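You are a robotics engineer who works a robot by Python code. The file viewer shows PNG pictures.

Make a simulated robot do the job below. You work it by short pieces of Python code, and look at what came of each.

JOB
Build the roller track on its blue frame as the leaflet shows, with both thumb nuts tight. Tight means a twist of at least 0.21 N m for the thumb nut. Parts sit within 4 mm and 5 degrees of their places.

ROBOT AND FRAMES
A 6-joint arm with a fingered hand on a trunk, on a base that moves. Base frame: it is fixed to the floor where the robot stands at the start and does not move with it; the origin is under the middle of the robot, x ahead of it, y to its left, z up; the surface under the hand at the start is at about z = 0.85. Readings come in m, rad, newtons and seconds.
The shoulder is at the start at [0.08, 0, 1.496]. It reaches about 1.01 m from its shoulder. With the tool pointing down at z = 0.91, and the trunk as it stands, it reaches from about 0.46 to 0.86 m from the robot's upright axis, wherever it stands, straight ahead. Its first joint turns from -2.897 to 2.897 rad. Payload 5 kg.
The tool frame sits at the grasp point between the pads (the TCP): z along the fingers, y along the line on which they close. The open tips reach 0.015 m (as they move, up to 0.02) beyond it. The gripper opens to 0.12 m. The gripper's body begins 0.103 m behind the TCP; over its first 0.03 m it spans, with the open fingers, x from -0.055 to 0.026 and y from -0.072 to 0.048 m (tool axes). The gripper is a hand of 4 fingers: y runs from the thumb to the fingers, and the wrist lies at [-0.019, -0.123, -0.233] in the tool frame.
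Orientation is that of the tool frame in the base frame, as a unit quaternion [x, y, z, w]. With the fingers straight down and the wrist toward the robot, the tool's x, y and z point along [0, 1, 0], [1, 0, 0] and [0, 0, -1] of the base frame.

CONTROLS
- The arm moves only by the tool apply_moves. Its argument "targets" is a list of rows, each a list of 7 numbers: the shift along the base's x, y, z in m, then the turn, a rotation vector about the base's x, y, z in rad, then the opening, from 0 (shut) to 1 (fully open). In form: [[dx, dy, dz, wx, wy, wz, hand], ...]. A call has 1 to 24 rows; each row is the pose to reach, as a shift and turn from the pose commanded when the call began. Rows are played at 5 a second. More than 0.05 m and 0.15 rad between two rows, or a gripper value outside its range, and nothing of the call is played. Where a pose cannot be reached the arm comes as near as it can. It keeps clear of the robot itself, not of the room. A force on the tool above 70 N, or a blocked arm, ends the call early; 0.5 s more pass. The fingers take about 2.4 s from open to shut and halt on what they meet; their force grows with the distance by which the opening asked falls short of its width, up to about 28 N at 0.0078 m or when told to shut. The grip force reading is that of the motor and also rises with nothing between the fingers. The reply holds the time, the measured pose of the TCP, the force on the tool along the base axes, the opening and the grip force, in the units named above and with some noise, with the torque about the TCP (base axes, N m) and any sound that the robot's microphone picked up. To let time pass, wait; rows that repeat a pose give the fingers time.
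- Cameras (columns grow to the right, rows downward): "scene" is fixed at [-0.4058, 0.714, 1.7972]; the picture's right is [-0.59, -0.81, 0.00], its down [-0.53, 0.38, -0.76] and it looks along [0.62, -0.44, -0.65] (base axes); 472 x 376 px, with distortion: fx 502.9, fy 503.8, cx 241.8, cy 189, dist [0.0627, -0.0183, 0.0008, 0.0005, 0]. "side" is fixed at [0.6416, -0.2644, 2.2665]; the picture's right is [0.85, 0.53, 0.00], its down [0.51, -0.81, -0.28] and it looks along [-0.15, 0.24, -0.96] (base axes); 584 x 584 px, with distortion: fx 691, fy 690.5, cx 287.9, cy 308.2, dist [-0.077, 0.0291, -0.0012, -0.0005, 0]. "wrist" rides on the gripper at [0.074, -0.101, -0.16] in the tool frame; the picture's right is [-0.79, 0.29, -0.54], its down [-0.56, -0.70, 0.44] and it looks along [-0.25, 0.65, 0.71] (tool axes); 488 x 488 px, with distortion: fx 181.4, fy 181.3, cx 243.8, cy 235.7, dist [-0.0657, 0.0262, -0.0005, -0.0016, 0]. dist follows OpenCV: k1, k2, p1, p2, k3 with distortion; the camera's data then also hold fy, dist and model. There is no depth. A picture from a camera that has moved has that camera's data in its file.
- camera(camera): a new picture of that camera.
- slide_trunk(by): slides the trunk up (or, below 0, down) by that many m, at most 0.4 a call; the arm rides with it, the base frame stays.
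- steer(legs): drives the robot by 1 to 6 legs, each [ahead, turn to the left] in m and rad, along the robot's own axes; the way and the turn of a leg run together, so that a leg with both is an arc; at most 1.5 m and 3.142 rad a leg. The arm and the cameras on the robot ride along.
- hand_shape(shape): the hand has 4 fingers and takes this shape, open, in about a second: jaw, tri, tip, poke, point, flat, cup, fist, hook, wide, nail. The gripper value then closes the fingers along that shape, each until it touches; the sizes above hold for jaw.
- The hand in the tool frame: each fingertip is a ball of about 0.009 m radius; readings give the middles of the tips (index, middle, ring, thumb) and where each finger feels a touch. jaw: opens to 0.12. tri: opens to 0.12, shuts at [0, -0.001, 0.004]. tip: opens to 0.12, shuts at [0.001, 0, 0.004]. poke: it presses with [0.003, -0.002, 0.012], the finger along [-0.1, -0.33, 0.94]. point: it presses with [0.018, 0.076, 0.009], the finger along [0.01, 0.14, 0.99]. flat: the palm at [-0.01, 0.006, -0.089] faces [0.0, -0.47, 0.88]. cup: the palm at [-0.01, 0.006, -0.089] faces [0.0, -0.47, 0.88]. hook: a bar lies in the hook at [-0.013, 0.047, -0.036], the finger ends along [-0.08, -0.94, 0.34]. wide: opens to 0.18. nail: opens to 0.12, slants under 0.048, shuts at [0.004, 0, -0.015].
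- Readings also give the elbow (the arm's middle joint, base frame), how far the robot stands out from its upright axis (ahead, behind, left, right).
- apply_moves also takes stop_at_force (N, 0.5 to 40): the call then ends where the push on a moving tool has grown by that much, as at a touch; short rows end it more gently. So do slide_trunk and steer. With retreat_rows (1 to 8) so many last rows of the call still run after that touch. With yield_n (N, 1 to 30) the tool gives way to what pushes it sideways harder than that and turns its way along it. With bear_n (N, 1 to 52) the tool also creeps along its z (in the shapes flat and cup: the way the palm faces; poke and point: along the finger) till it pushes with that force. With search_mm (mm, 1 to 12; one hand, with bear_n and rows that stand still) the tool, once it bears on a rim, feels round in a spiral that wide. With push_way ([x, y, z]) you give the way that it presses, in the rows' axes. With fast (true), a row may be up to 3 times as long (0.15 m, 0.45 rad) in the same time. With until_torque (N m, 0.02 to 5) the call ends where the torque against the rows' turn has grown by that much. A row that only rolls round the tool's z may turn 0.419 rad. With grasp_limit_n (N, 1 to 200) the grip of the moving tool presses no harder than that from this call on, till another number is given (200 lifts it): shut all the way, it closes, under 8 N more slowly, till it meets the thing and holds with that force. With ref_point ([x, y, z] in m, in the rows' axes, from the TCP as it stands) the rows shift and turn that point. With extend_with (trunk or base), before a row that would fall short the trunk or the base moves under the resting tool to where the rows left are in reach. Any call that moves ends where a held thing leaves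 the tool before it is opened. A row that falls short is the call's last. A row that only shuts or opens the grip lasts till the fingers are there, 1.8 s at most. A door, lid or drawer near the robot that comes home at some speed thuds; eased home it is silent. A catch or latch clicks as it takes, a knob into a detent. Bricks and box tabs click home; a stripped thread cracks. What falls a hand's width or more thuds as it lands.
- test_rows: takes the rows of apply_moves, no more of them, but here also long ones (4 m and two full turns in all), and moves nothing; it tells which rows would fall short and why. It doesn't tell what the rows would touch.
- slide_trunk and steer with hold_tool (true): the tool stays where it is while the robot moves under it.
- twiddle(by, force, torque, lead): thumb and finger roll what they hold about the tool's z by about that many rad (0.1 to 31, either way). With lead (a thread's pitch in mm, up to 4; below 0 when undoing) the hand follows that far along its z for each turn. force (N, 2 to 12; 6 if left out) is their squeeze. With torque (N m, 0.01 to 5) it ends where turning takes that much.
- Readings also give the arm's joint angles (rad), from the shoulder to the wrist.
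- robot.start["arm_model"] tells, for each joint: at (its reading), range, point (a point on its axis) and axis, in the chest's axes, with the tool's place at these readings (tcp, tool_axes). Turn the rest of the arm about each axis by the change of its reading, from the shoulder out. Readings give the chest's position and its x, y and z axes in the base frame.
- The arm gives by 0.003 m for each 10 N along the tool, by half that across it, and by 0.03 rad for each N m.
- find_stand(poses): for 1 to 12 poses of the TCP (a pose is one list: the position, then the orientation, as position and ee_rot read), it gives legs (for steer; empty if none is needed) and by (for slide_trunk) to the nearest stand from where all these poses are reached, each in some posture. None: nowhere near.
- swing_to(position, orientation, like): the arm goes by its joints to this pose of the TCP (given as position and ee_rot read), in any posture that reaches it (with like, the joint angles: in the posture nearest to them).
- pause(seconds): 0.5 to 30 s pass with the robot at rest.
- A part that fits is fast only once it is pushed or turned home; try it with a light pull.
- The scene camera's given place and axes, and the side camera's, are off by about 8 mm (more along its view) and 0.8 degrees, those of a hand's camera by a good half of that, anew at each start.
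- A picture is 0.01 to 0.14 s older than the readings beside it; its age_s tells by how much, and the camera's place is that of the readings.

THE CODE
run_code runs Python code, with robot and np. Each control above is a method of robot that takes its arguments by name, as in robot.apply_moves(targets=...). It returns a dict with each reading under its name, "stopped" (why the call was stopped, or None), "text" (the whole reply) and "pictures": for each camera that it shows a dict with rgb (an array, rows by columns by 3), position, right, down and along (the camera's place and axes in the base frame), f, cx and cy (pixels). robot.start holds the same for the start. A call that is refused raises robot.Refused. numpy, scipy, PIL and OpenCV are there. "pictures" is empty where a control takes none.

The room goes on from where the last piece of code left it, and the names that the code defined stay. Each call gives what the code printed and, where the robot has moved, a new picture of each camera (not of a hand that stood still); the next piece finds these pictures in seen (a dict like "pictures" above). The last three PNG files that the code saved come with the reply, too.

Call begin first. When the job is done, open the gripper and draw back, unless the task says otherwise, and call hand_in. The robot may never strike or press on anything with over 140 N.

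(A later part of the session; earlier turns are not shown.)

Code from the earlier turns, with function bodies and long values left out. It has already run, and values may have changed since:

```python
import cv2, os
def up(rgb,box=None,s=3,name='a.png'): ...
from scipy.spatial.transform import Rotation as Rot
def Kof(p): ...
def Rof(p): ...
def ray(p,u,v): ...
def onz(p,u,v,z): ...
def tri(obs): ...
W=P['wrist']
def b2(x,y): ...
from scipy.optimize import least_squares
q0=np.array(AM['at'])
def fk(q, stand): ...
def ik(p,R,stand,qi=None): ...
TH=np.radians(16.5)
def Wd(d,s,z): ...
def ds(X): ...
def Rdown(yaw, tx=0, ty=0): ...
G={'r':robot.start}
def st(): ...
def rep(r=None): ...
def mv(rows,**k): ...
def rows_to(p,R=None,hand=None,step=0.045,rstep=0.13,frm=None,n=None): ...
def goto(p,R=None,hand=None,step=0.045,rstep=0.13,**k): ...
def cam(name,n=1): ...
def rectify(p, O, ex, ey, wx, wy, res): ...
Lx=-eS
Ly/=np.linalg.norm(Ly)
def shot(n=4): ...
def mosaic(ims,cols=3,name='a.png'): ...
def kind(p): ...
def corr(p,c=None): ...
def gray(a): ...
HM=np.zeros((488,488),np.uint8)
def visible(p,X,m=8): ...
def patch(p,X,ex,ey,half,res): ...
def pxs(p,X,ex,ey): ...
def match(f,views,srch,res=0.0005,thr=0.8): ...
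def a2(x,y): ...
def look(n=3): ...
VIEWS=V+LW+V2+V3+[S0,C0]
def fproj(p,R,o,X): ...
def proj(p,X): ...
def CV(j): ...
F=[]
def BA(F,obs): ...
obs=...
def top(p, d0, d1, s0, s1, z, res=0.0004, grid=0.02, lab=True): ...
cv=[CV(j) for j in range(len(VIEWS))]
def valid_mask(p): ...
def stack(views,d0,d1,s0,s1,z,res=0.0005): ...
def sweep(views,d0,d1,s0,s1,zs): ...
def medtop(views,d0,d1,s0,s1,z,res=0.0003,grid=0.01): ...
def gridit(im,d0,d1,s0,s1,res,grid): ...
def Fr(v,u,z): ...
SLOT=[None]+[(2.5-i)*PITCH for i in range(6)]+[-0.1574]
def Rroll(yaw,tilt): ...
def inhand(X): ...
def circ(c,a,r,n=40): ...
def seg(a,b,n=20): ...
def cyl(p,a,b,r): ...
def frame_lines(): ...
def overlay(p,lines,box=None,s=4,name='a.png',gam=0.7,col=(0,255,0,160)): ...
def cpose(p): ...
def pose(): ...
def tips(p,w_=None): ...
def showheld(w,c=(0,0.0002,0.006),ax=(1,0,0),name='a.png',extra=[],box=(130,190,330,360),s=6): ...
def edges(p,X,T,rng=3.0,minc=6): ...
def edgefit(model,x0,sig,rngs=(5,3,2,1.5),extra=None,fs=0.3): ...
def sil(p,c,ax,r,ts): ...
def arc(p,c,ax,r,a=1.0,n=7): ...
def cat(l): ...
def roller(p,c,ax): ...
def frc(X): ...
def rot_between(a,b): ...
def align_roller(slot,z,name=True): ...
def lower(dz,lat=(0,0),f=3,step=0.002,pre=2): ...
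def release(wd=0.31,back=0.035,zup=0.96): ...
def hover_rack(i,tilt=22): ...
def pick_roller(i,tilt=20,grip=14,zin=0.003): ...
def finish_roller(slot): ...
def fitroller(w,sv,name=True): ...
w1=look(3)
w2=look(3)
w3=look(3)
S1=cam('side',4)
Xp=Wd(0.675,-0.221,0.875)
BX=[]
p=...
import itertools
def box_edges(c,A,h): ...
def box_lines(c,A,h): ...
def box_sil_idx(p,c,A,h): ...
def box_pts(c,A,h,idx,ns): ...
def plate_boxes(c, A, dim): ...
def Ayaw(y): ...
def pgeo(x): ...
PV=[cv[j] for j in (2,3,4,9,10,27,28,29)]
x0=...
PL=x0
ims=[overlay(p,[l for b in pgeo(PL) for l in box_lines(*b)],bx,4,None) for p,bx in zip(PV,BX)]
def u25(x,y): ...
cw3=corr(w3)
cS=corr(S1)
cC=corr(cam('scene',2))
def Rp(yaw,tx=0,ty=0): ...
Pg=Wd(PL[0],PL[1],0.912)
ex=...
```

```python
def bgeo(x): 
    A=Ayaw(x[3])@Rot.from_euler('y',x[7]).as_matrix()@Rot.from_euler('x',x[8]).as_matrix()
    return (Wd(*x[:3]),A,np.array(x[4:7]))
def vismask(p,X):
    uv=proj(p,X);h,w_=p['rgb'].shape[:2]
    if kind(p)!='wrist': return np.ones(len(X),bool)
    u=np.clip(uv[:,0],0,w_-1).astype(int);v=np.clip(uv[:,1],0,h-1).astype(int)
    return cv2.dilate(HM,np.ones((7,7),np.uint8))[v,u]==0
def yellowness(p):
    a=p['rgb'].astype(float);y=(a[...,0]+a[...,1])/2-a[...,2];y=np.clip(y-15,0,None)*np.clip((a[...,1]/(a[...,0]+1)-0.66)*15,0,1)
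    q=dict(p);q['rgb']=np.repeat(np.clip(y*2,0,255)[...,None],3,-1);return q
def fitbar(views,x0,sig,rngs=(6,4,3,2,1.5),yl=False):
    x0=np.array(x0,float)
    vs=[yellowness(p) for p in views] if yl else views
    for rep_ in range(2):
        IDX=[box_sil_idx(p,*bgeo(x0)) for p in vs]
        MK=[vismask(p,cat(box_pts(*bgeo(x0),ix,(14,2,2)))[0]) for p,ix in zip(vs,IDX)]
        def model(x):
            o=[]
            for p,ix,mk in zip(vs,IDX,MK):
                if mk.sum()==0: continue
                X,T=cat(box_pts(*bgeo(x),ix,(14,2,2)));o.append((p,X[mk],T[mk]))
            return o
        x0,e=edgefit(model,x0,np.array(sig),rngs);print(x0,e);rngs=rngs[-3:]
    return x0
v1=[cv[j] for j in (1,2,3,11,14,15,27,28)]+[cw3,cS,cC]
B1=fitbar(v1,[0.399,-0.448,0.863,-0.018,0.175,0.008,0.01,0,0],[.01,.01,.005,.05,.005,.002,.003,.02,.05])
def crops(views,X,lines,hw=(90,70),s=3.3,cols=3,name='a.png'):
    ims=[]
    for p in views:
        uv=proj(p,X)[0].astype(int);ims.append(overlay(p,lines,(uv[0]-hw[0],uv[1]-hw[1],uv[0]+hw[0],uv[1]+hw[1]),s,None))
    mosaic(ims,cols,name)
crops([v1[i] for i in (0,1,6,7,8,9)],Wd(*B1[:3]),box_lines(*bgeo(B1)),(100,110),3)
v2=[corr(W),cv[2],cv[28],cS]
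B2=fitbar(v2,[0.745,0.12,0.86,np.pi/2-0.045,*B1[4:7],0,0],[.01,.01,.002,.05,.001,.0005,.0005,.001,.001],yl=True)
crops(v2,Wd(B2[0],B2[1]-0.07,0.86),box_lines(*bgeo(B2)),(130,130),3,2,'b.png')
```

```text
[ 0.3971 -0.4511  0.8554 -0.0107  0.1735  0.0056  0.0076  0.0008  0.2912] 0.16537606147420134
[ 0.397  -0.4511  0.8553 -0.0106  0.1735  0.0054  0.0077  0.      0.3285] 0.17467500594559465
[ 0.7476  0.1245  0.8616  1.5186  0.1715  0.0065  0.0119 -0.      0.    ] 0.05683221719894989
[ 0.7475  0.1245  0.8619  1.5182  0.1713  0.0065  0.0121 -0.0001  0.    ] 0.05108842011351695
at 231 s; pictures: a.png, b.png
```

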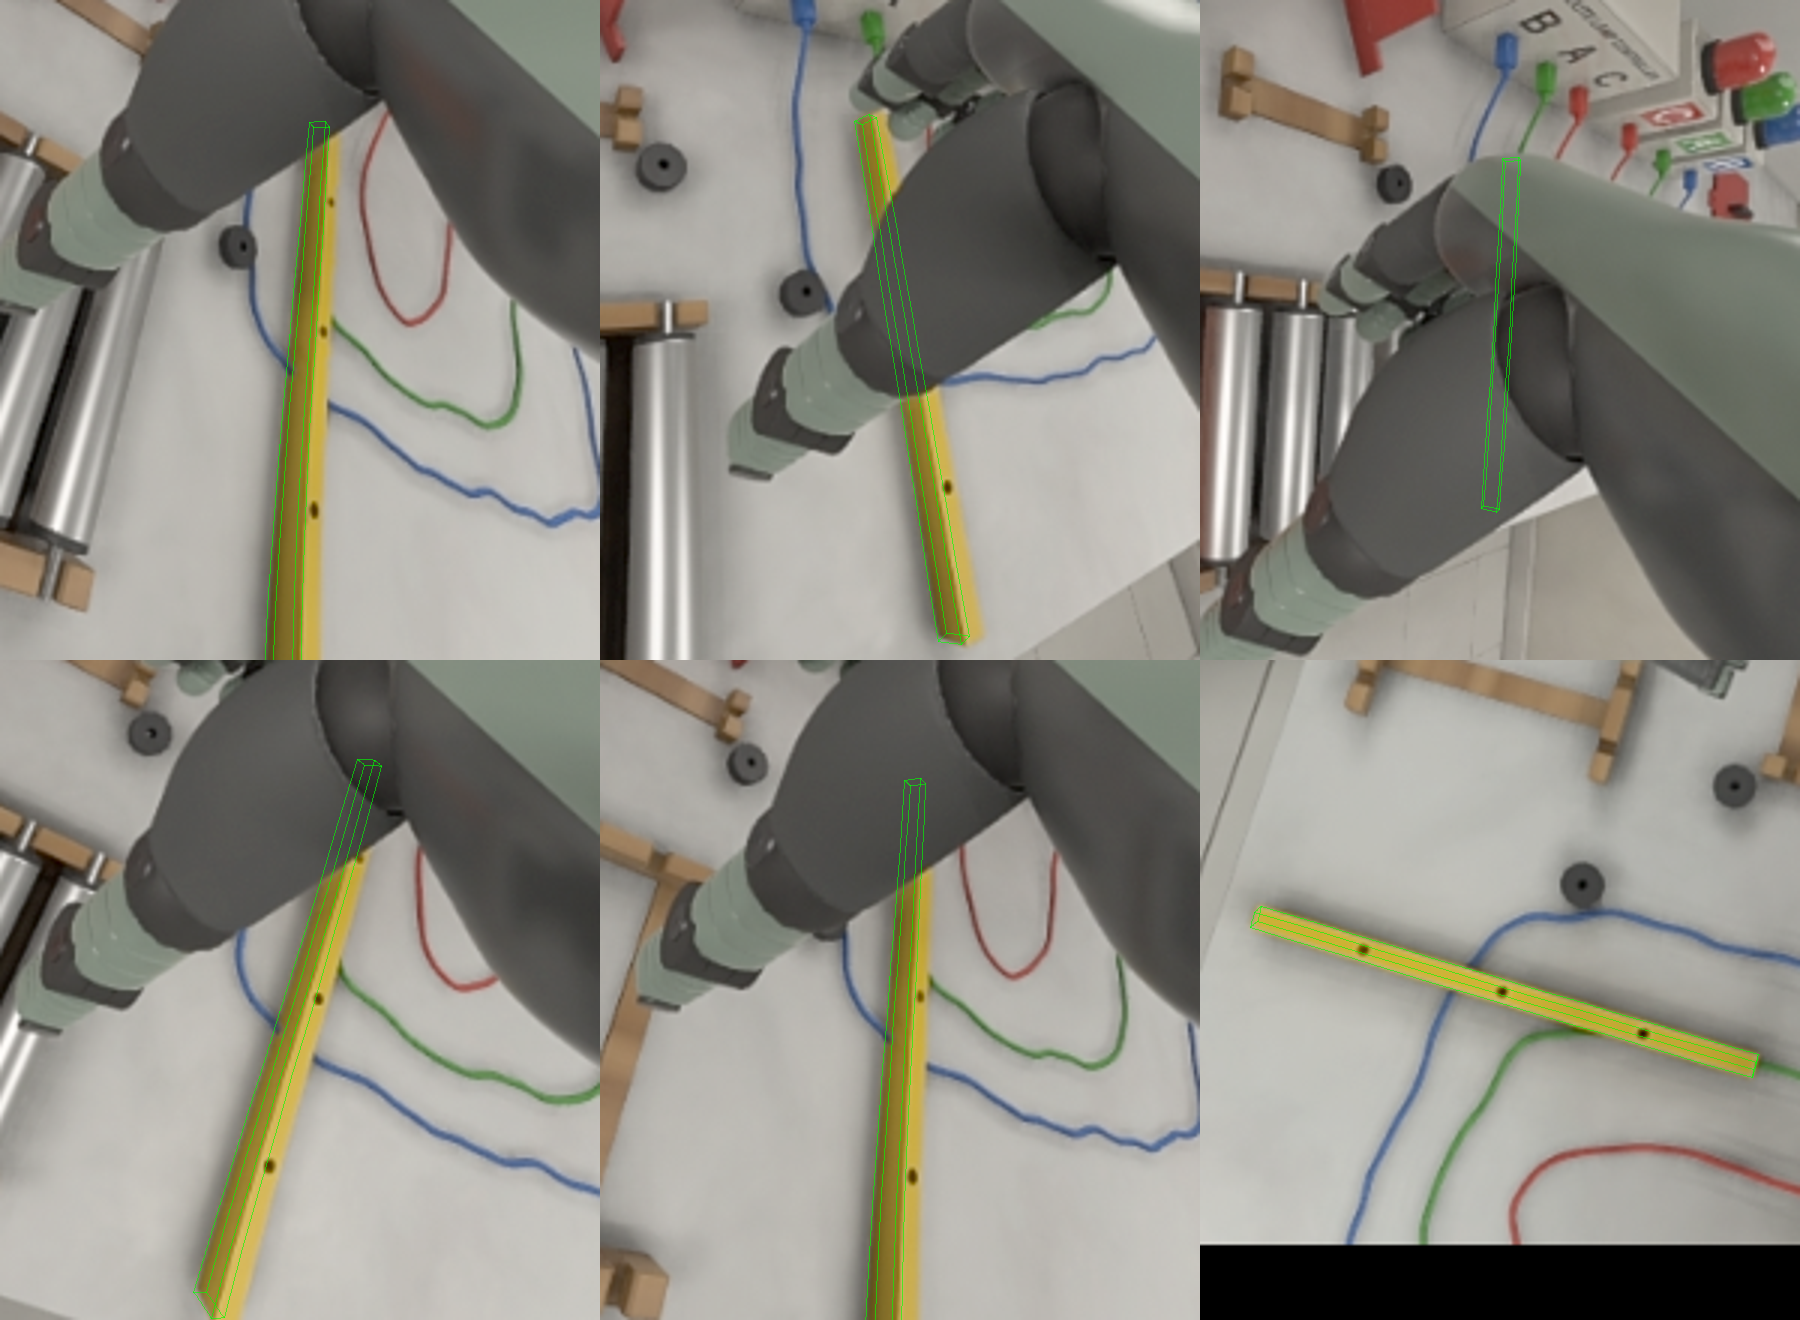

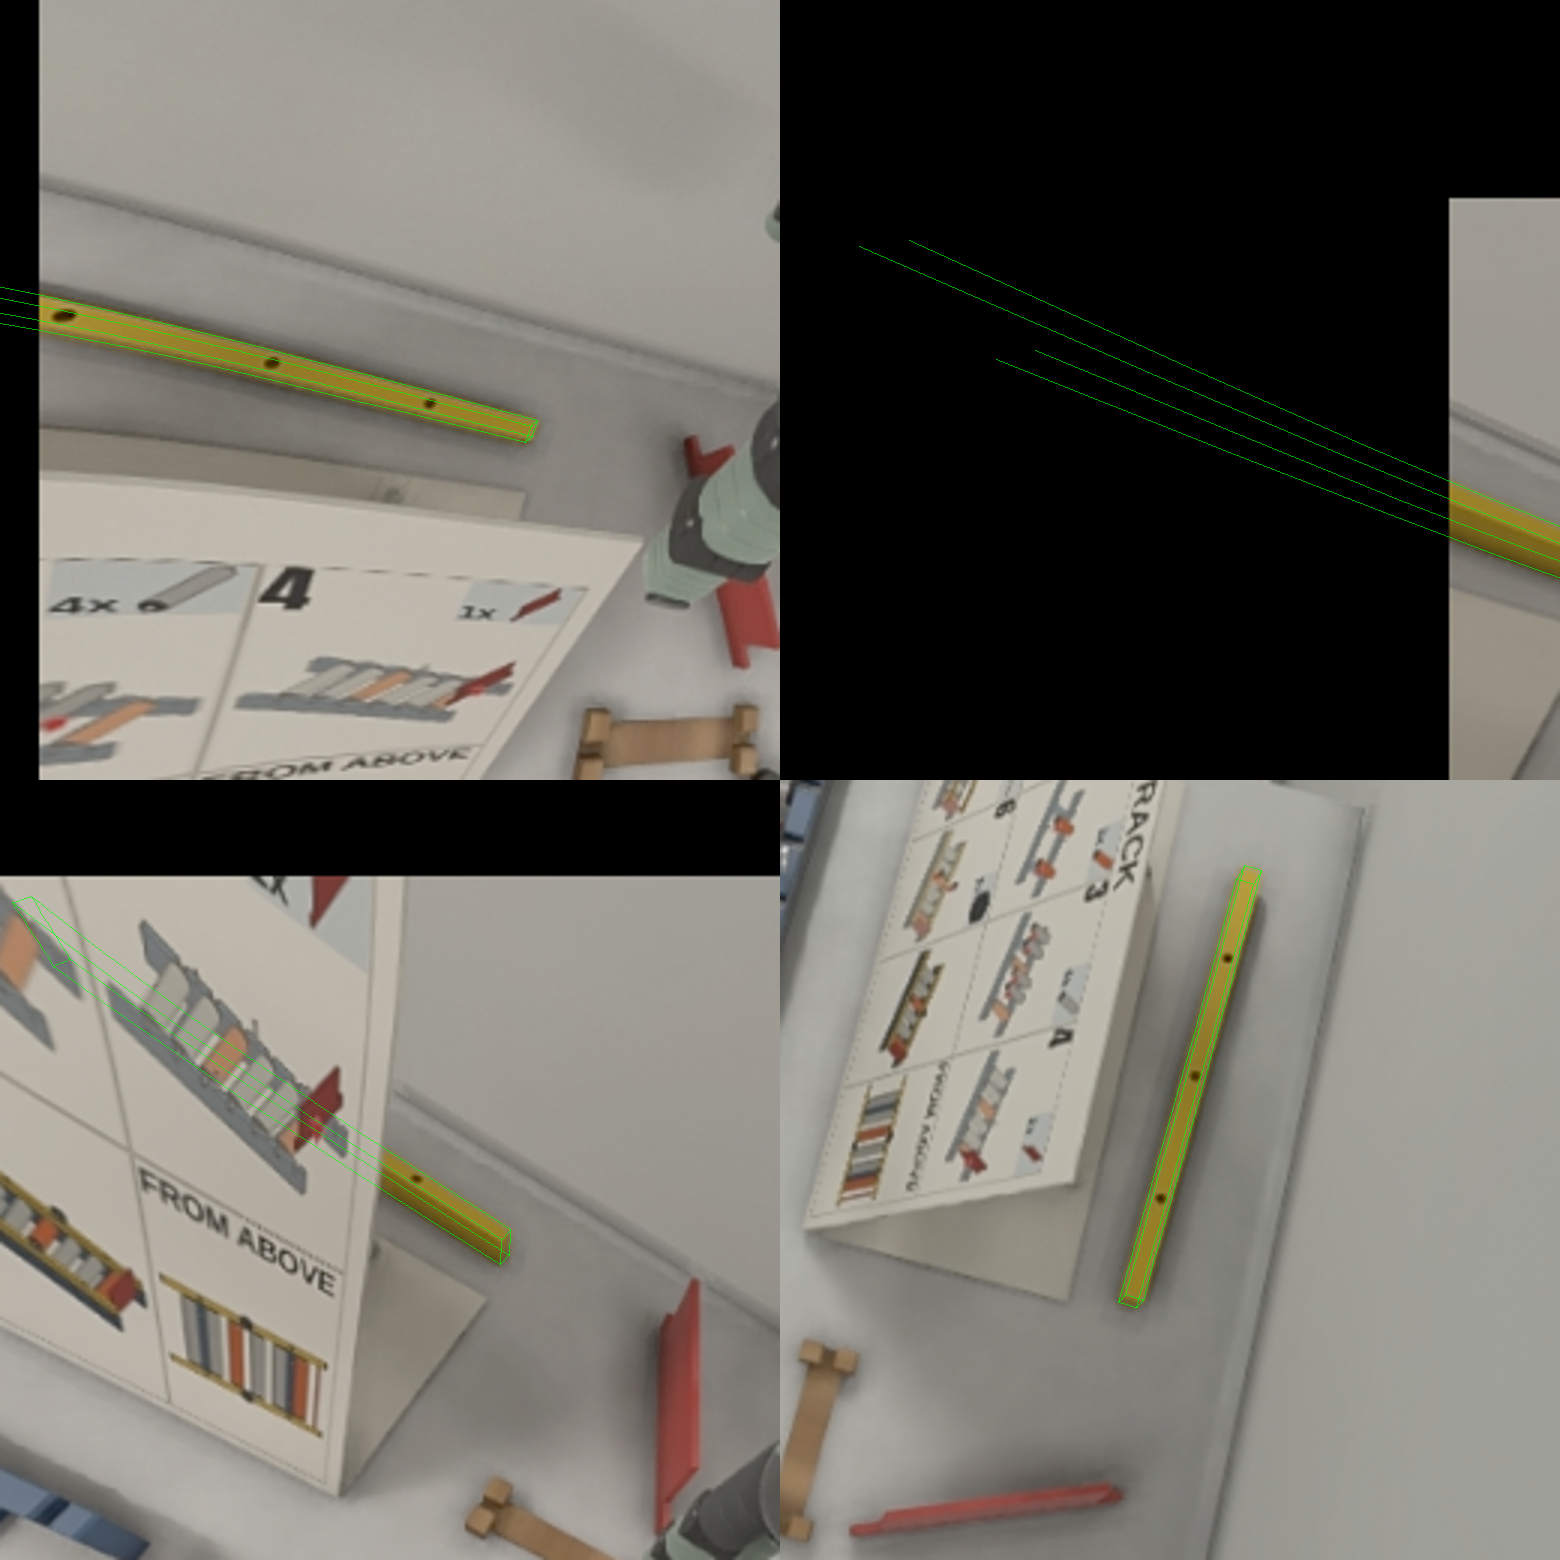

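```python
B1=fitbar(v1,[0.398,-0.4485,0.862,-0.012,0.174,0.007,0.012,0,0],[.01,.01,.003,.05,.003,.001,.001,.005,.02],yl=True)
crops([v1[i] for i in (0,1,7,8,9,10)],Wd(*B1[:3]),box_lines(*bgeo(B1)),(100,110),3)
def bestik(X,R,s_):
    best=None
    for qi in ([0.3,0.4,0,1.4,0.6,-1.6,-1.6],[0,0.3,0,1.6,-0.6,-1.6,1.4],q0):
        r=ik(X,R,s_,qi)
        if best is None or (round(r[1],4),-r[2])<(round(best[1],4),-best[2]): best=r
        if best[1]<1e-4: break
    return best
TT=[('plate',Wd(PL[0],PL[1],0.907),Rp(PL[3]+np.pi/2,0,-22)),('plateUp',Wd(0.55,-0.2,0.99),Rp(np.pi/2,0,-22)),('slot7',Fr(0,SLOT[7],0.98),Rp(np.pi/2,0,-22)),
('b1+',Wd(0.398,-0.448,0.93),Rp(np.pi/2)),('b1-',Wd(0.398,-0.448,0.93),Rp(-np.pi/2)),('near',Fr(-0.0867,0,0.96),Rp(0)),('far',Fr(0.0867,0,0.91),Rp(0)),
('drag',Wd(0.74,-0.035,0.88),Rp(np.pi/2,0,-20)),('pinch',Wd(0.74,-0.035,0.87),Rp(0,15,25)),('b2',Wd(0.72,-0.16,0.87),Rp(0)),('n1',Wd(0.511,-0.283,0.9),Rp(0)),('n2',Wd(0.43,-0.372,0.9),Rp(0))]
for sd,ss,cz in [(0,-0.3,1.55),(0.03,-0.3,1.55),(0.03,-0.3,1.5),(0.0,-0.25,1.5),(-0.04,-0.3,1.48)]:
    b=Wd(sd,ss,0);s_=(b[0],b[1],TH,cz)
    print(sd,ss,cz,' '.join('%s %.3f/%.2f'%(n,*bestik(X,R,s_)[1:]) for n,X,R in TT))
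```

```text
[ 0.3977 -0.4511  0.8626 -0.0109  0.1715  0.0071  0.0116 -0.0017  0.0244] 0.05350764541756519
[ 0.3977 -0.4512  0.8626 -0.0107  0.1715  0.007   0.0116 -0.002   0.031 ] 0.050169824803236805
0 -0.3 1.55 plate 0.000/0.54 plateUp 0.000/0.46 slot7 0.000/0.48 b1+ 0.022/0.00 b1- 0.000/0.35 near 0.000/0.34 far 0.000/0.70 drag 0.007/0.17 pinch 0.009/0.17 b2 0.000/0.96 n1 0.000/0.73 n2 0.000/0.61
0.03 -0.3 1.55 plate 0.000/0.48 plateUp 0.000/0.45 slot7 0.000/0.44 b1+ 0.031/0.00 b1- 0.000/0.36 near 0.000/0.30 far 0.000/0.65 drag 0.000/0.58 pinch 0.000/0.55 b2 0.000/1.10 n1 0.000/0.67 n2 0.000/0.56
0.03 -0.3 1.5 plate 0.000/0.36 plateUp 0.000/0.33 slot7 0.000/0.32 b1+ 0.064/0.00 b1- 0.000/0.25 near 0.000/0.19 far 0.000/0.53 drag 0.000/0.87 pinch 0.000/0.85 b2 0.000/1.01 n1 0.000/0.53 n2 0.000/0.41
0.0 -0.25 1.5 plate 0.000/0.37 plateUp 0.000/0.28 slot7 0.000/0.28 b1+ 0.064/0.00 b1- 0.000/0.32 near 0.000/0.20 far 0.000/0.55 drag 0.000/0.73 pinch 0.000/0.71 b2 0.000/1.05 n1 0.000/0.60 n2 0.000/0.50
-0.04 -0.3 1.48 plate 0.000/0.45 plateUp 0.000/0.33 slot7 0.000/0.38 b1+ 0.055/0.00 b1- 0.000/0.17 near 0.000/0.23 far 0.000/0.58 drag 0.002/0.17 pinch 0.004/0.17 b2 0.000/1.03 n1 0.000/0.63 n2 0.000/0.48
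at 231 s; pictures: a.png
```

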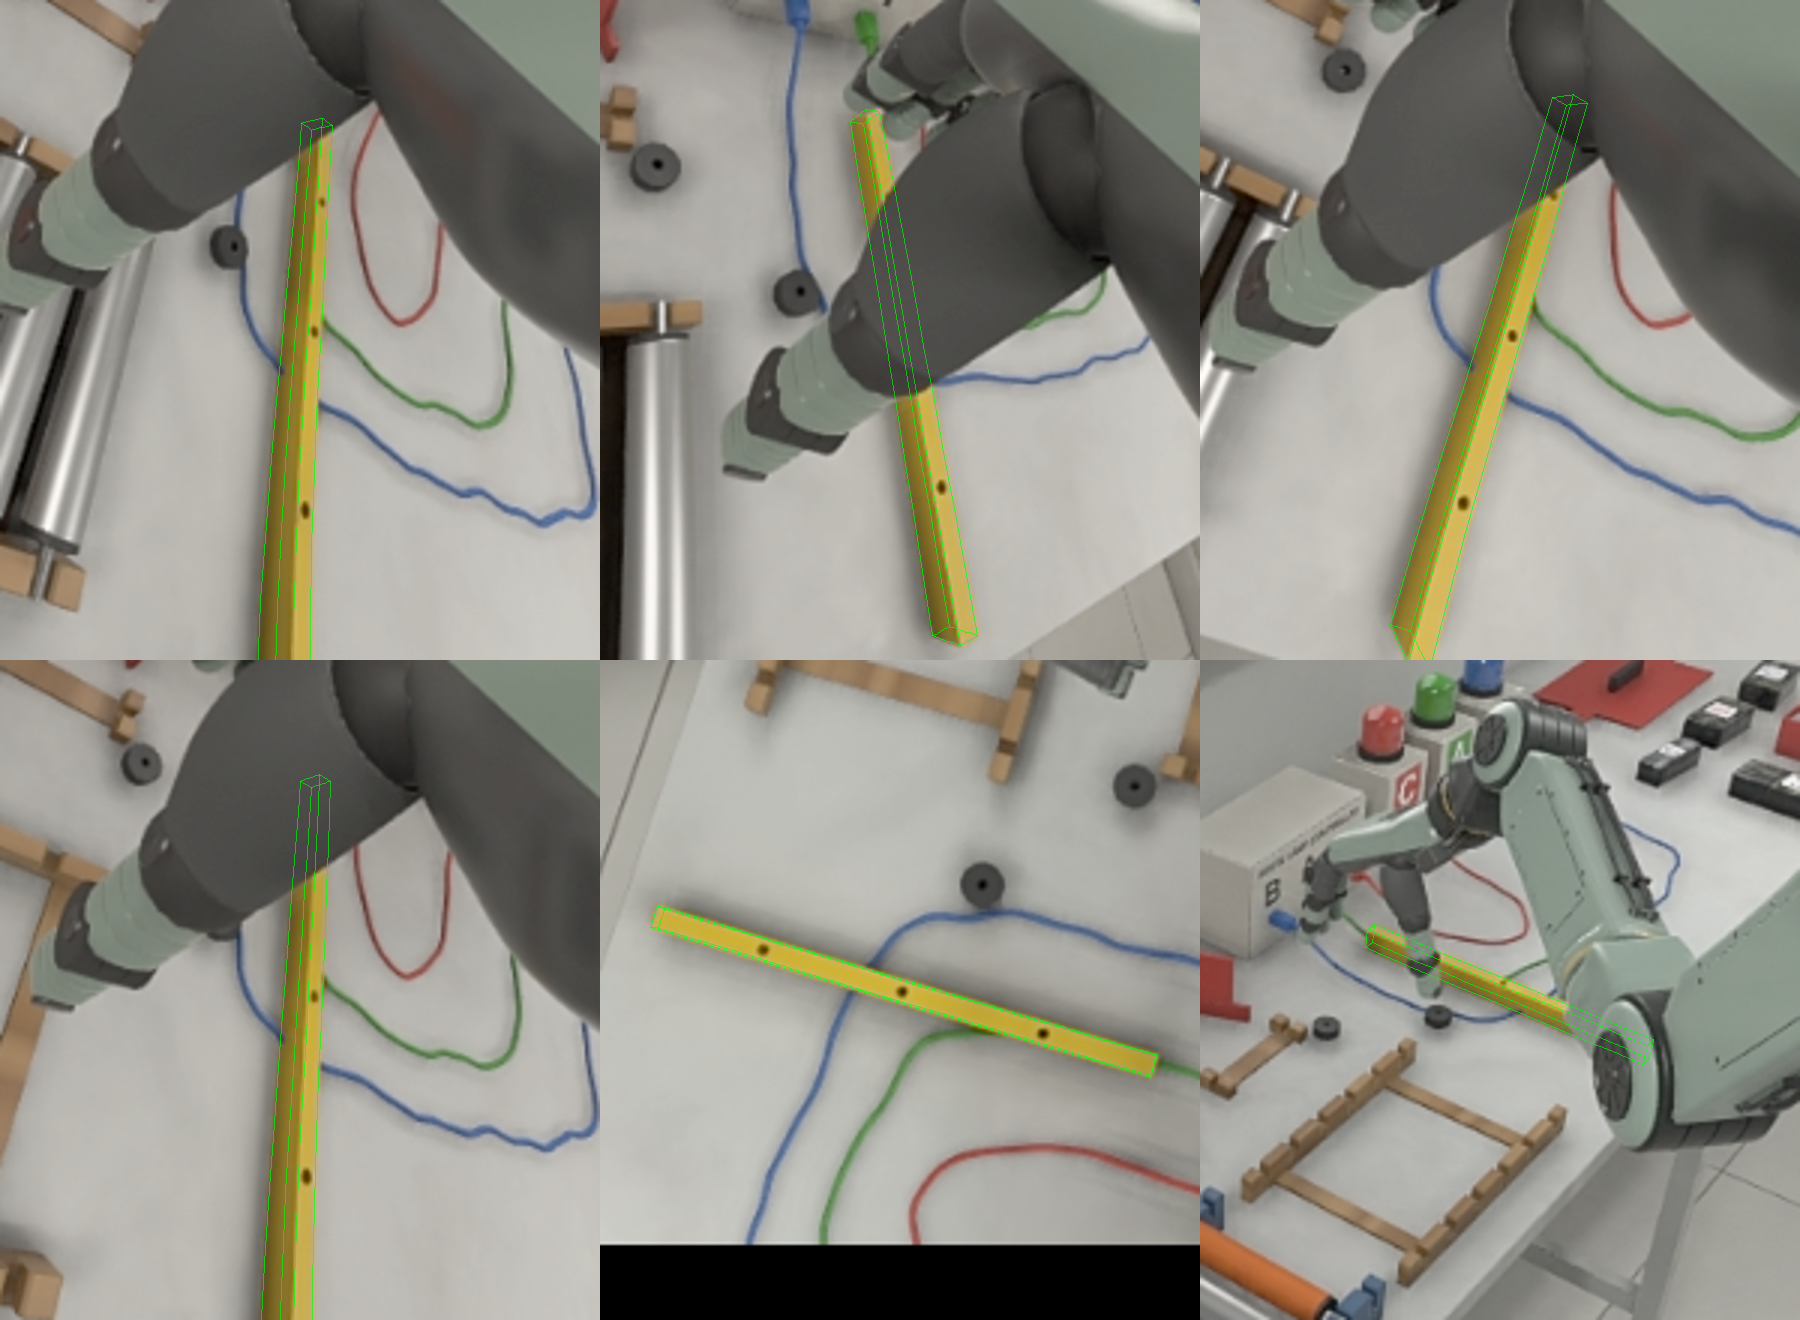

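```python
print('leg',ds(onz(cC,376,272,0.0)))
R=Rp(0,-10);print(ik(Wd(0.31,0.176,1.15),R,st())[1:])
goto(Wd(0.36,-0.05,1.12),R);goto(Wd(0.31,0.176,1.15),R,hand=0.4);rep()
def drive_to(d,s,back=False):
    b=G['r']['robot x, y, heading'];t=Wd(d,s,0)[:2]-np.array(b[:2]);h=np.arctan2(t[1],t[0]);L=np.linalg.norm(t)
    if back: h=np.arctan2(-t[1],-t[0]);L=-L
    r=robot.steer(legs=[[0,float(h-b[2])],[float(L),0],[0,float(TH-h)]]);G['r']=r;print(r['stopped'],ds([*r['robot x, y, heading'][:2],0]),r['robot x, y, heading'][2]-TH);return r
r=drive_to(0.02,-0.28);print(r['text'])
```

```text
leg [ 0.249  -0.7873  0.    ]
(np.float64(1.1747666287492656e-09), np.float64(0.12623571656354793))
t 234.6 stop None dsz [0.3089 0.1754 1.1534] F(dsz) [ 0.   1.1 -0.4] M [-0.04  0.03  0.02] w 0.0498 g 0.1 q [0.073, -0.065, 0.0, 2.445, 0.045, -1.559, -0.047]
None [ 0.0266 -0.2703  0.    ] 0.02202067342093561
clock: 244.2
position: [0.5954, -0.0988, 1.1519]
ee_rot: [0.585, 0.806, 0.071, 0.051]
contact_force: [0.0, 0.1, 0.3]
moment: [0.0, -0.02, 0.01]
width: 0.0473
grip_force: 0.1
shape: jaw
fingertips: [[0.0076, 0.0326, 0.0055], [-0.0137, 0.0331, 0.0051], [-0.0356, 0.0333, 0.0001], [0.0007, -0.0337, 0.0043]]
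joint angles: [0.08, -0.065, 0.0, 2.443, 0.061, -1.56, -0.058]
elbow: [0.192, -0.225, 1.1416]
trunk travel left (down, up): [-0.83, 0.01]
robot x, y, heading: [0.1023, -0.2516, 0.31]
stands out: [0.585, 0.296, 0.338, 0.338]
chest position: [0.1042, -0.2541, 1.5512]
chest axes: [[0.9517, 0.3071, 0.0], [-0.3071, 0.9517, -0.0002], [0.0, 0.0002, 1.0]]
at 244 s; pictures: scene, wrist, side
```

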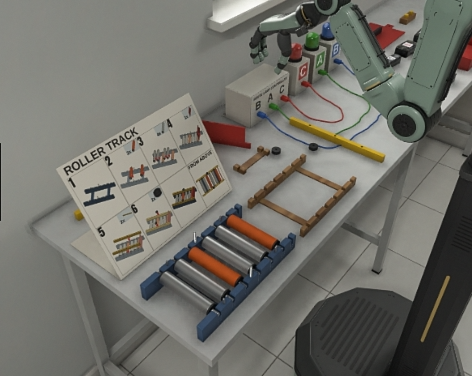

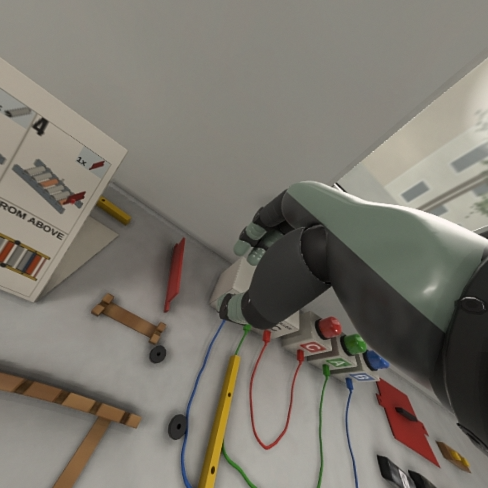

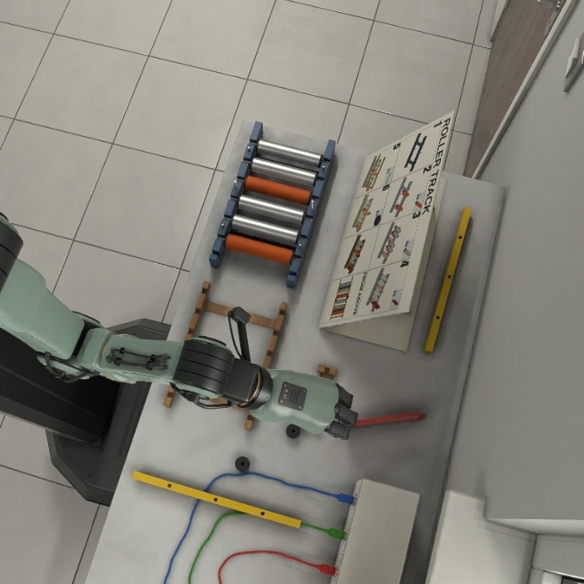

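```python
# templates of leaflet marks
LF=[]
for f,o in zip(F,obs):
    if f['n'][0]!='L' or len(o)<6: continue
    js=[j for j,_ in o if kind(VIEWS[j])=='wrist']
    js=sorted(js,key=lambda j:-pxs(cv[j],f['X'],Lx,Ly))[:3]
    T=np.mean([gray(patch(cv[j],f['X'],Lx,Ly,f['half'],0.0005)) for j in js],0)
    LF.append((f['X'].copy(),f['half'],cv2.GaussianBlur(T,(0,0),1.5)))
def leafobs(p,srch=0.012,res=0.0005):
    o=[]
    for X,half,T in LF:
        if not visible(p,X,6) or pxs(p,X,Lx,Ly)<0.2: continue
        I=cv2.GaussianBlur(gray(patch(p,X,Lx,Ly,half+srch,res)),(0,0),1.5)
        M=cv2.matchTemplate(I,T,cv2.TM_CCOEFF_NORMED);_,mx,_,(a,b)=cv2.minMaxLoc(M)
        if mx<0.8 or a in(0,M.shape[1]-1) or b in(0,M.shape[0]-1): continue
        da=(M[b,a-1]-M[b,a+1])/(2*(M[b,a-1]-2*M[b,a]+M[b,a+1]));db=(M[b-1,a]-M[b+1,a])/(2*(M[b-1,a]-2*M[b,a]+M[b+1,a]))
        o.append((X,proj(p,X+Lx*((a+da)*res-srch)+Ly*((b+db)*res-srch))[0]))
    return o
def moved(p,x):
    q=dict(p);q['position']=p['position']+x[:3];R2=Rot.from_rotvec(x[3:]).as_matrix()@Rof(p).T;q['right'],q['down'],q['along']=R2.T;return q
def localize(w,sp=0.001,sr=0.004,verbose=True):
    p=corr(w);o=leafobs(p)
    if len(o)<2: 
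        if verbose: print('no marks')
        return p
    X=np.array([a for a,b in o]);uv=np.array([b for a,b in o]);sig=np.array([sp]*3+[sr]*3)
    r=least_squares(lambda x:np.r_[(proj(moved(p,x),X)-uv).ravel()/0.15,x/sig],np.zeros(6),x_scale=sig,loss='soft_l1',f_scale=2)
    q=moved(p,r.x);P_,_=cpose(w);dt=r.x[:3]+np.cross(r.x[3:],P_-p['position'])
    if verbose: print('marks',len(o),'cam shift',ds(r.x[:3]),'rot',ds(r.x[3:]),'tcp shift',ds(dt),'res',np.abs(proj(q,X)-uv).mean().round(2))
    q['dx']=r.x;q['dt']=dt
    return q
goto(Wd(0.45,-0.1,1.05),Rp(0.3));rep()
wa=look(3);pa=localize(wa,0.005,0.01)
goto(Wd(0.45,-0.15,1.0),Rp(1.0,0,-15));rep()
wb=look(3);pb=localize(wb,0.005,0.01)
L=frame_lines()+[l for b in pgeo(PL) for l in box_lines(*b)]+box_lines(*bgeo(B1))
mosaic([overlay(corr(wa),L,None,2,None),overlay(corr(wb),L,None,2,None)],2)
```

```text
t 246.5 stop None dsz [ 0.4492 -0.1001  1.0516] F(dsz) [-0.7 -0.1  0.7] M [-0.03 -0.03 -0.02] w 0.0473 g 0.0 q [-0.447, -0.229, 0.0, 2.33, -0.101, -1.463, 0.143]
marks 16 cam shift [ 0.0007 -0.0002  0.0001] rot [-0.0025 -0.0009 -0.0002] tcp shift [ 0.0008 -0.0006  0.0002] res 0.03
t 248.1 stop None dsz [ 0.4496 -0.1234  1.0287] F(dsz) [-0.6  0.9  0.4] M [-0.03  0.01  0.03] w 0.0473 g 0.1 q [-0.318, -0.286, 0.0, 2.297, 0.077, -1.339, -0.302]
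marks 18 cam shift [ 0.0001 -0.0003 -0.0005] rot [-0.0001  0.0007 -0.0013] tcp shift [-0.0001 -0.0005 -0.0006] res 0.03
at 249 s; pictures: scene, wrist, side, a.png
```

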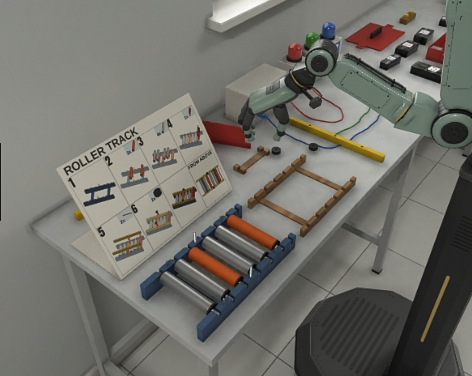

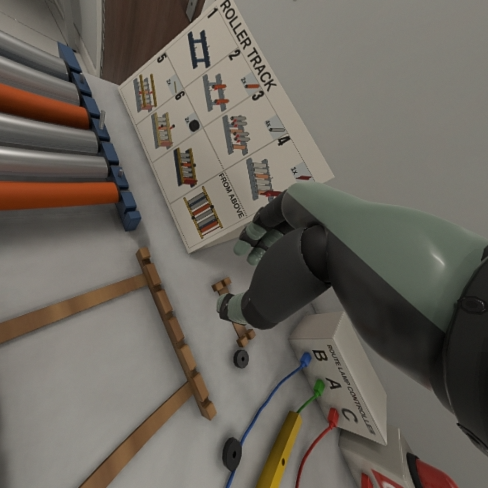

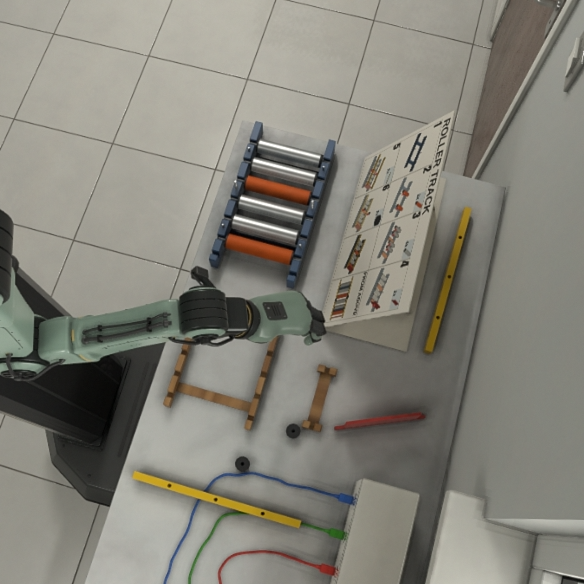

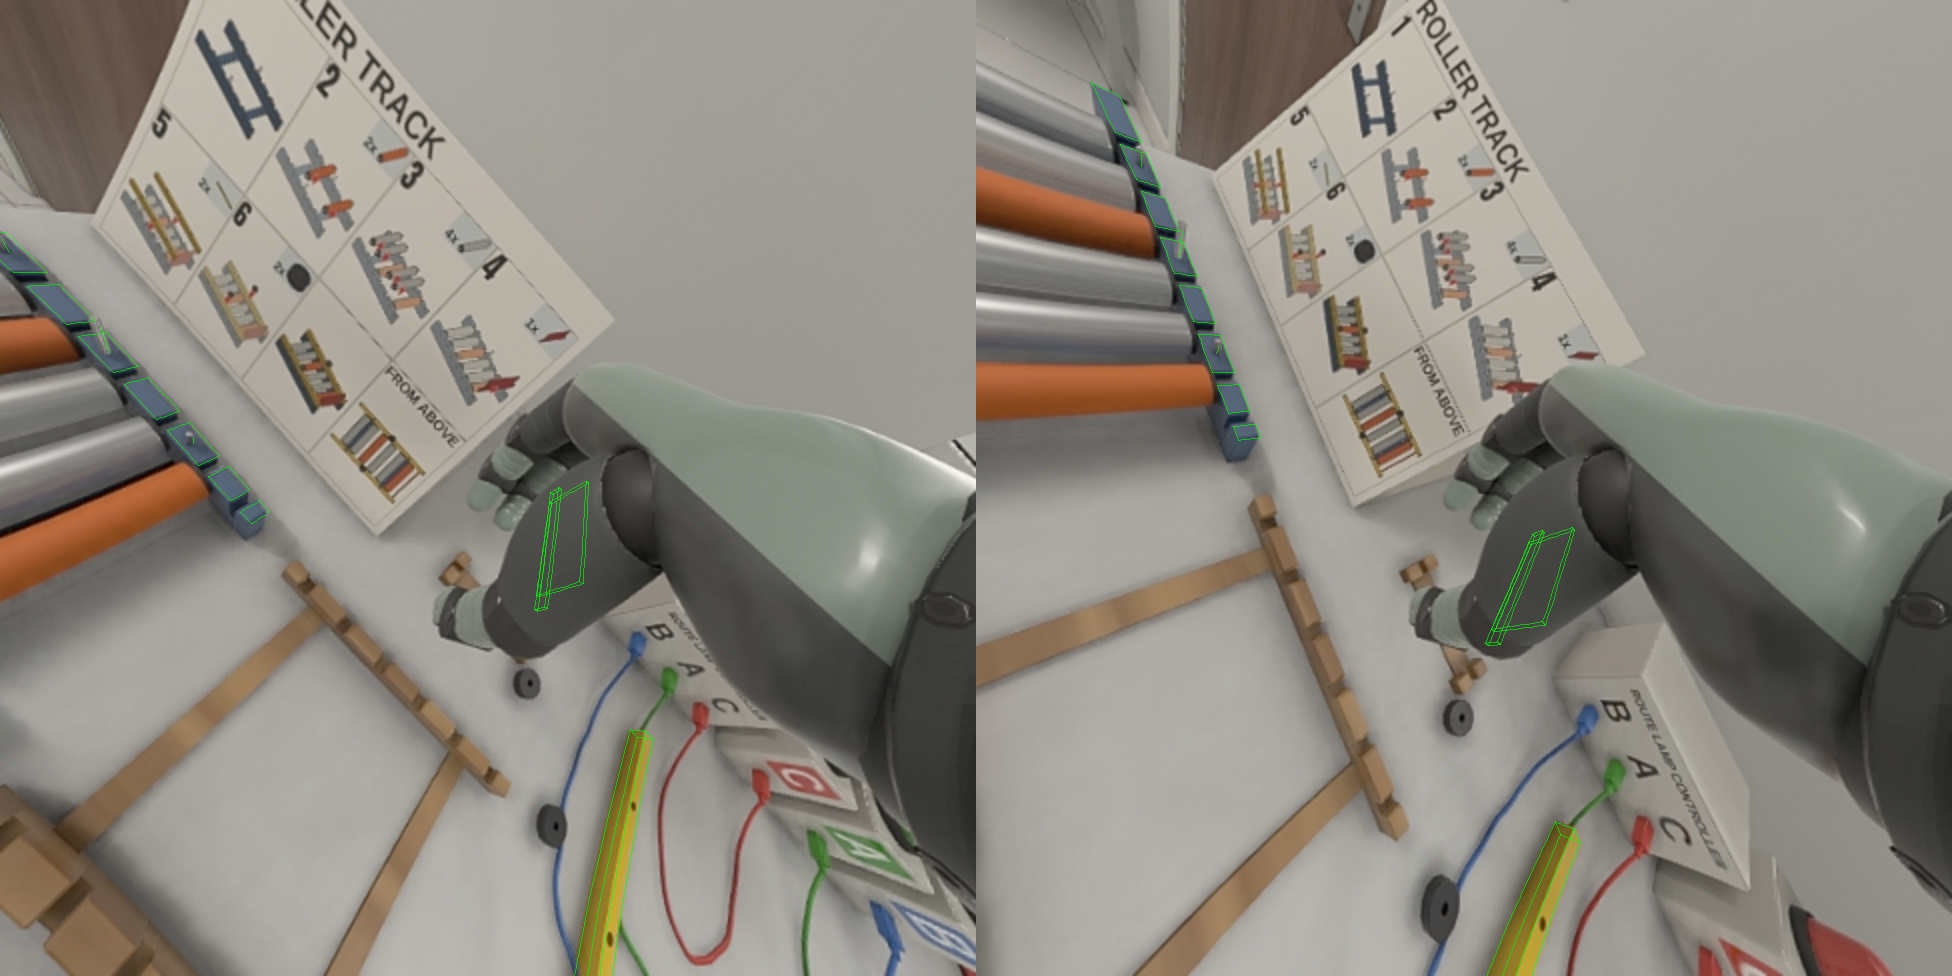

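```python
def test(poses):
    p0,R0=pose();rows=[np.r_[X-p0,Rot.from_matrix(R@R0.T).as_rotvec(),G['hand']].tolist() for X,R in poses]
    r=robot.test_rows(targets=rows);return r['text']
print(test([(Wd(0.45,-0.15,1.0),Rp(1.0,0,-15))]))
for n,X,R in TT:
    q=bestik(X,R,st())[0];print(n,q.round(2),test([(X,R)]))
_goto=goto
def goto(p,R=None,hand=None,step=0.045,rstep=0.13,**k):
    r=_goto(p,R,hand,step,rstep,**k)
    e=np.linalg.norm(np.array(r['position'])-p)
    if e>0.006 and not r['stopped']:
        print('SHORT by',round(e,4),r['text'].split('\n')[-1]);r['stopped']='short'
    return r
```

```text
would fall short: row 1 (row 1: the arm would meet the robot's body; short by 0.04 m and 0.419 rad; the last pose is in reach with the trunk moved by -0.05 m; with extend_with the robot looks for a place from which the rows are in reach)
fingertips at the last pose, as now bent (base frame): [[0.477, 0.017, 0.992], [0.497, 0.011, 0.998], [0.515, 0.005, 1.008], [0.465, -0.05, 0.995]]
plate [ 0.18  0.48  0.    0.98  0.73 -1.55 -2.31] every row is in reach
fingertips at the last pose, as now bent (base frame): [[0.681, 0.004, 0.899], [0.697, 0.017, 0.907], [0.71, 0.028, 0.919], [0.729, -0.043, 0.902]]
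plateUp [ 0.16  0.01  0.    1.88  0.69 -1.6  -1.71] every row is in reach
fingertips at the last pose, as now bent (base frame): [[0.569, -0.006, 0.982], [0.589, 0.0, 0.99], [0.606, 0.004, 1.002], [0.595, -0.069, 0.985]]
slot7 [-0.84 -0.33  0.    2.16  0.19 -1.12 -0.86] would fall short: row 1 (row 1: the arm would meet the robot's body; short by 0.2 m and 0.995 rad; another posture of the arm reaches the last pose; with extend_with the robot looks for a place from which the rows are in reach)
fingertips at the last pose, as now bent (base frame): [[0.297, 0.158, 0.972], [0.316, 0.164, 0.98], [0.333, 0.169, 0.992], [0.322, 0.096, 0.975]]
b1+ [ 0.77  0.09  0.    1.58  0.52 -2.01 -2.15] would fall short: row 1 (row 1: the arm would meet the robot's body; short by 0.344 m and 0.96 rad; no clear posture reaches the last pose from here; it does with the base -0.1 m ahead and 0.0 to the left; it does with the tool turned by [-0.122, -0.227, 0.0] rad about the base axes; with extend_with the robot looks for a place from which the rows are in reach)
fingertips at the last pose, as now bent (base frame): [[0.492, -0.288, 0.924], [0.513, -0.282, 0.924], [0.533, -0.276, 0.929], [0.518, -0.35, 0.925]]
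b1- [ 0.22 -0.26  0.    1.98 -0.63 -1.58  1.32] would fall short: row 1 (row 1: the arm would meet the robot's body; short by 0.344 m and 2.182 rad; another posture of the arm reaches the last pose; with extend_with the robot looks for a place from which the rows are in reach)
fingertips at the last pose, as now bent (base frame): [[0.526, -0.347, 0.924], [0.504, -0.353, 0.924], [0.484, -0.359, 0.929], [0.499, -0.285, 0.925]]
near [-1.51  0.17  0.    1.63 -0.65 -1.72  1.4 ] would fall short: row 1 (row 1: the arm would meet the robot's body; short by 0.379 m and 0.611 rad; another posture of the arm reaches the last pose; with extend_with the robot looks for a place from which the rows are in reach)
fingertips at the last pose, as now bent (base frame): [[0.214, 0.272, 0.954], [0.22, 0.251, 0.954], [0.226, 0.231, 0.959], [0.152, 0.246, 0.955]]
far [-1.14  0.26  0.    1.35 -0.6  -1.36  1.21] every row is in reach
fingertips at the last pose, as now bent (base frame): [[0.381, 0.32, 0.904], [0.387, 0.299, 0.904], [0.393, 0.279, 0.909], [0.319, 0.294, 0.905]]
drag [-0.18  0.62  0.    0.65  0.73 -0.94 -1.84] every row is in reach
fingertips at the last pose, as now bent (base frame): [[0.704, 0.206, 0.872], [0.724, 0.212, 0.879], [0.741, 0.217, 0.891], [0.73, 0.144, 0.875]]
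pinch [-0.19  0.63  0.    0.62  0.36 -0.79  0.21] every row is in reach
fingertips at the last pose, as now bent (base frame): [[0.747, 0.194, 0.86], [0.75, 0.174, 0.851], [0.755, 0.153, 0.846], [0.686, 0.168, 0.874]]
b2 [-0.17  0.32  0.    1.15 -0.15 -0.84  0.25] every row is in reach
fingertips at the last pose, as now bent (base frame): [[0.765, 0.067, 0.864], [0.771, 0.046, 0.864], [0.777, 0.026, 0.869], [0.703, 0.041, 0.865]]
n1 [ 0.13 -0.24  0.    1.89  0.08 -1.   -0.13] would fall short: row 1 (row 1: the arm would meet the robot's body; short by 0.213 m and 0.628 rad; another posture of the arm reaches the last pose; with extend_with the robot looks for a place from which the rows are in reach)
fingertips at the last pose, as now bent (base frame): [[0.599, -0.11, 0.894], [0.606, -0.131, 0.894], [0.612, -0.151, 0.899], [0.537, -0.137, 0.895]]
n2 [ 0.56 -0.36  0.    1.98  0.36 -1.07 -0.63] would fall short: row 1 (row 1: the arm would meet the robot's body; short by 0.281 m and 0.628 rad; the last pose is in reach with the trunk moved by -0.2 m; with extend_with the robot looks for a place from which the rows are in reach)
fingertips at the last pose, as now bent (base frame): [[0.547, -0.218, 0.894], [0.553, -0.239, 0.894], [0.559, -0.26, 0.899], [0.485, -0.245, 0.895]]
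at 249 s; pictures: scene, wrist, side
```

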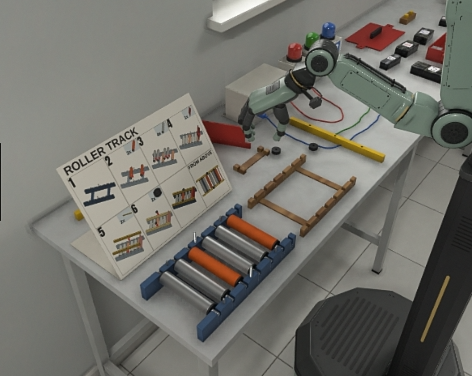

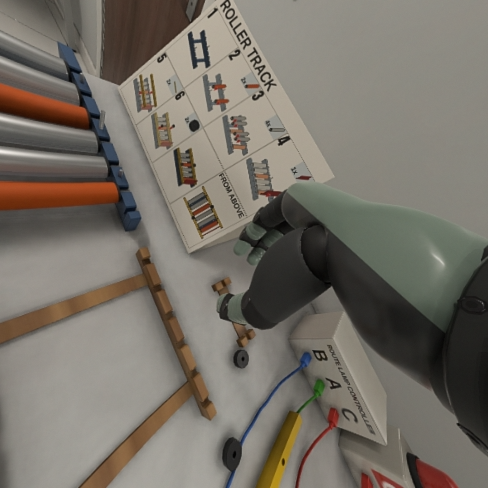

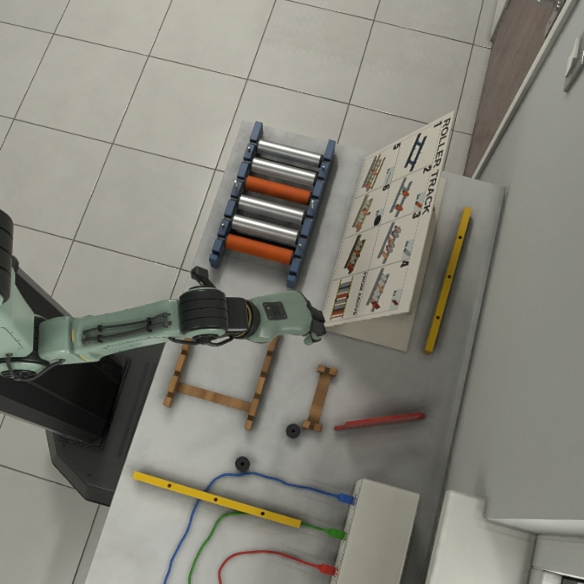

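```python
RP=Rp(PL[3]+np.pi/2,0,-20)
goto(Wd(0.53,-0.17,1.04),Rp(0.8,0,-10));rep()
r=robot.hand_shape(shape='tri');G['r']=r;G['hand']=1.0;print(r['fingertips'])
r=goto(Wd(0.60,-0.22,1.02),RP,hand=0.35);rep();print(r['fingertips'])
PG=Wd(PL[0],PL[1],0.912)
r=goto(PG+[0,0,0.055],RP,step=0.02,stop_at_force=4);rep()
w=look(3);p=localize(w)
PLN=[l for b in pgeo(PL) for l in box_lines(*b)]
overlay(p,PLN+tips(p,w),(100,150,360,410),4,'a.png');
```

```text
t 250.1 stop None dsz [ 0.5295 -0.1701  1.038 ] F(dsz) [ 0.6 -0.3  0.3] M [-0.03  0.01  0.02] w 0.0473 g 0.1 q [-0.065, -0.082, 0.0, 2.155, 0.293, -1.468, -0.707]
[[0.0111, 0.0668, 0.0047], [-0.0107, 0.0667, 0.0053], [-0.0328, -0.0097, -0.0596], [-0.0004, -0.0678, 0.0031]]
t 253.7 stop None dsz [ 0.6005 -0.2192  1.019 ] F(dsz) [-0.4 -0.2  0.1] M [0. 0. 0.] w 0.0417 g 0.1 q [0.197, 0.302, 0.0, 1.592, 0.766, -1.909, -1.997]
[[0.01, 0.0304, 0.0049], [-0.0106, 0.0304, 0.0042], [-0.0331, -0.0081, -0.0664], [0.0004, -0.0315, 0.0028]]
t 257.9 stop None dsz [ 0.6726 -0.2154  0.9669] F(dsz) [0.6 0.7 1. ] M [ 0.02 -0.03 -0.01] w 0.0417 g 0.1 q [0.166, 0.475, 0.0, 1.171, 0.717, -1.702, -2.15]
no marks
at 258 s; pictures: scene, wrist, side, a.png
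```

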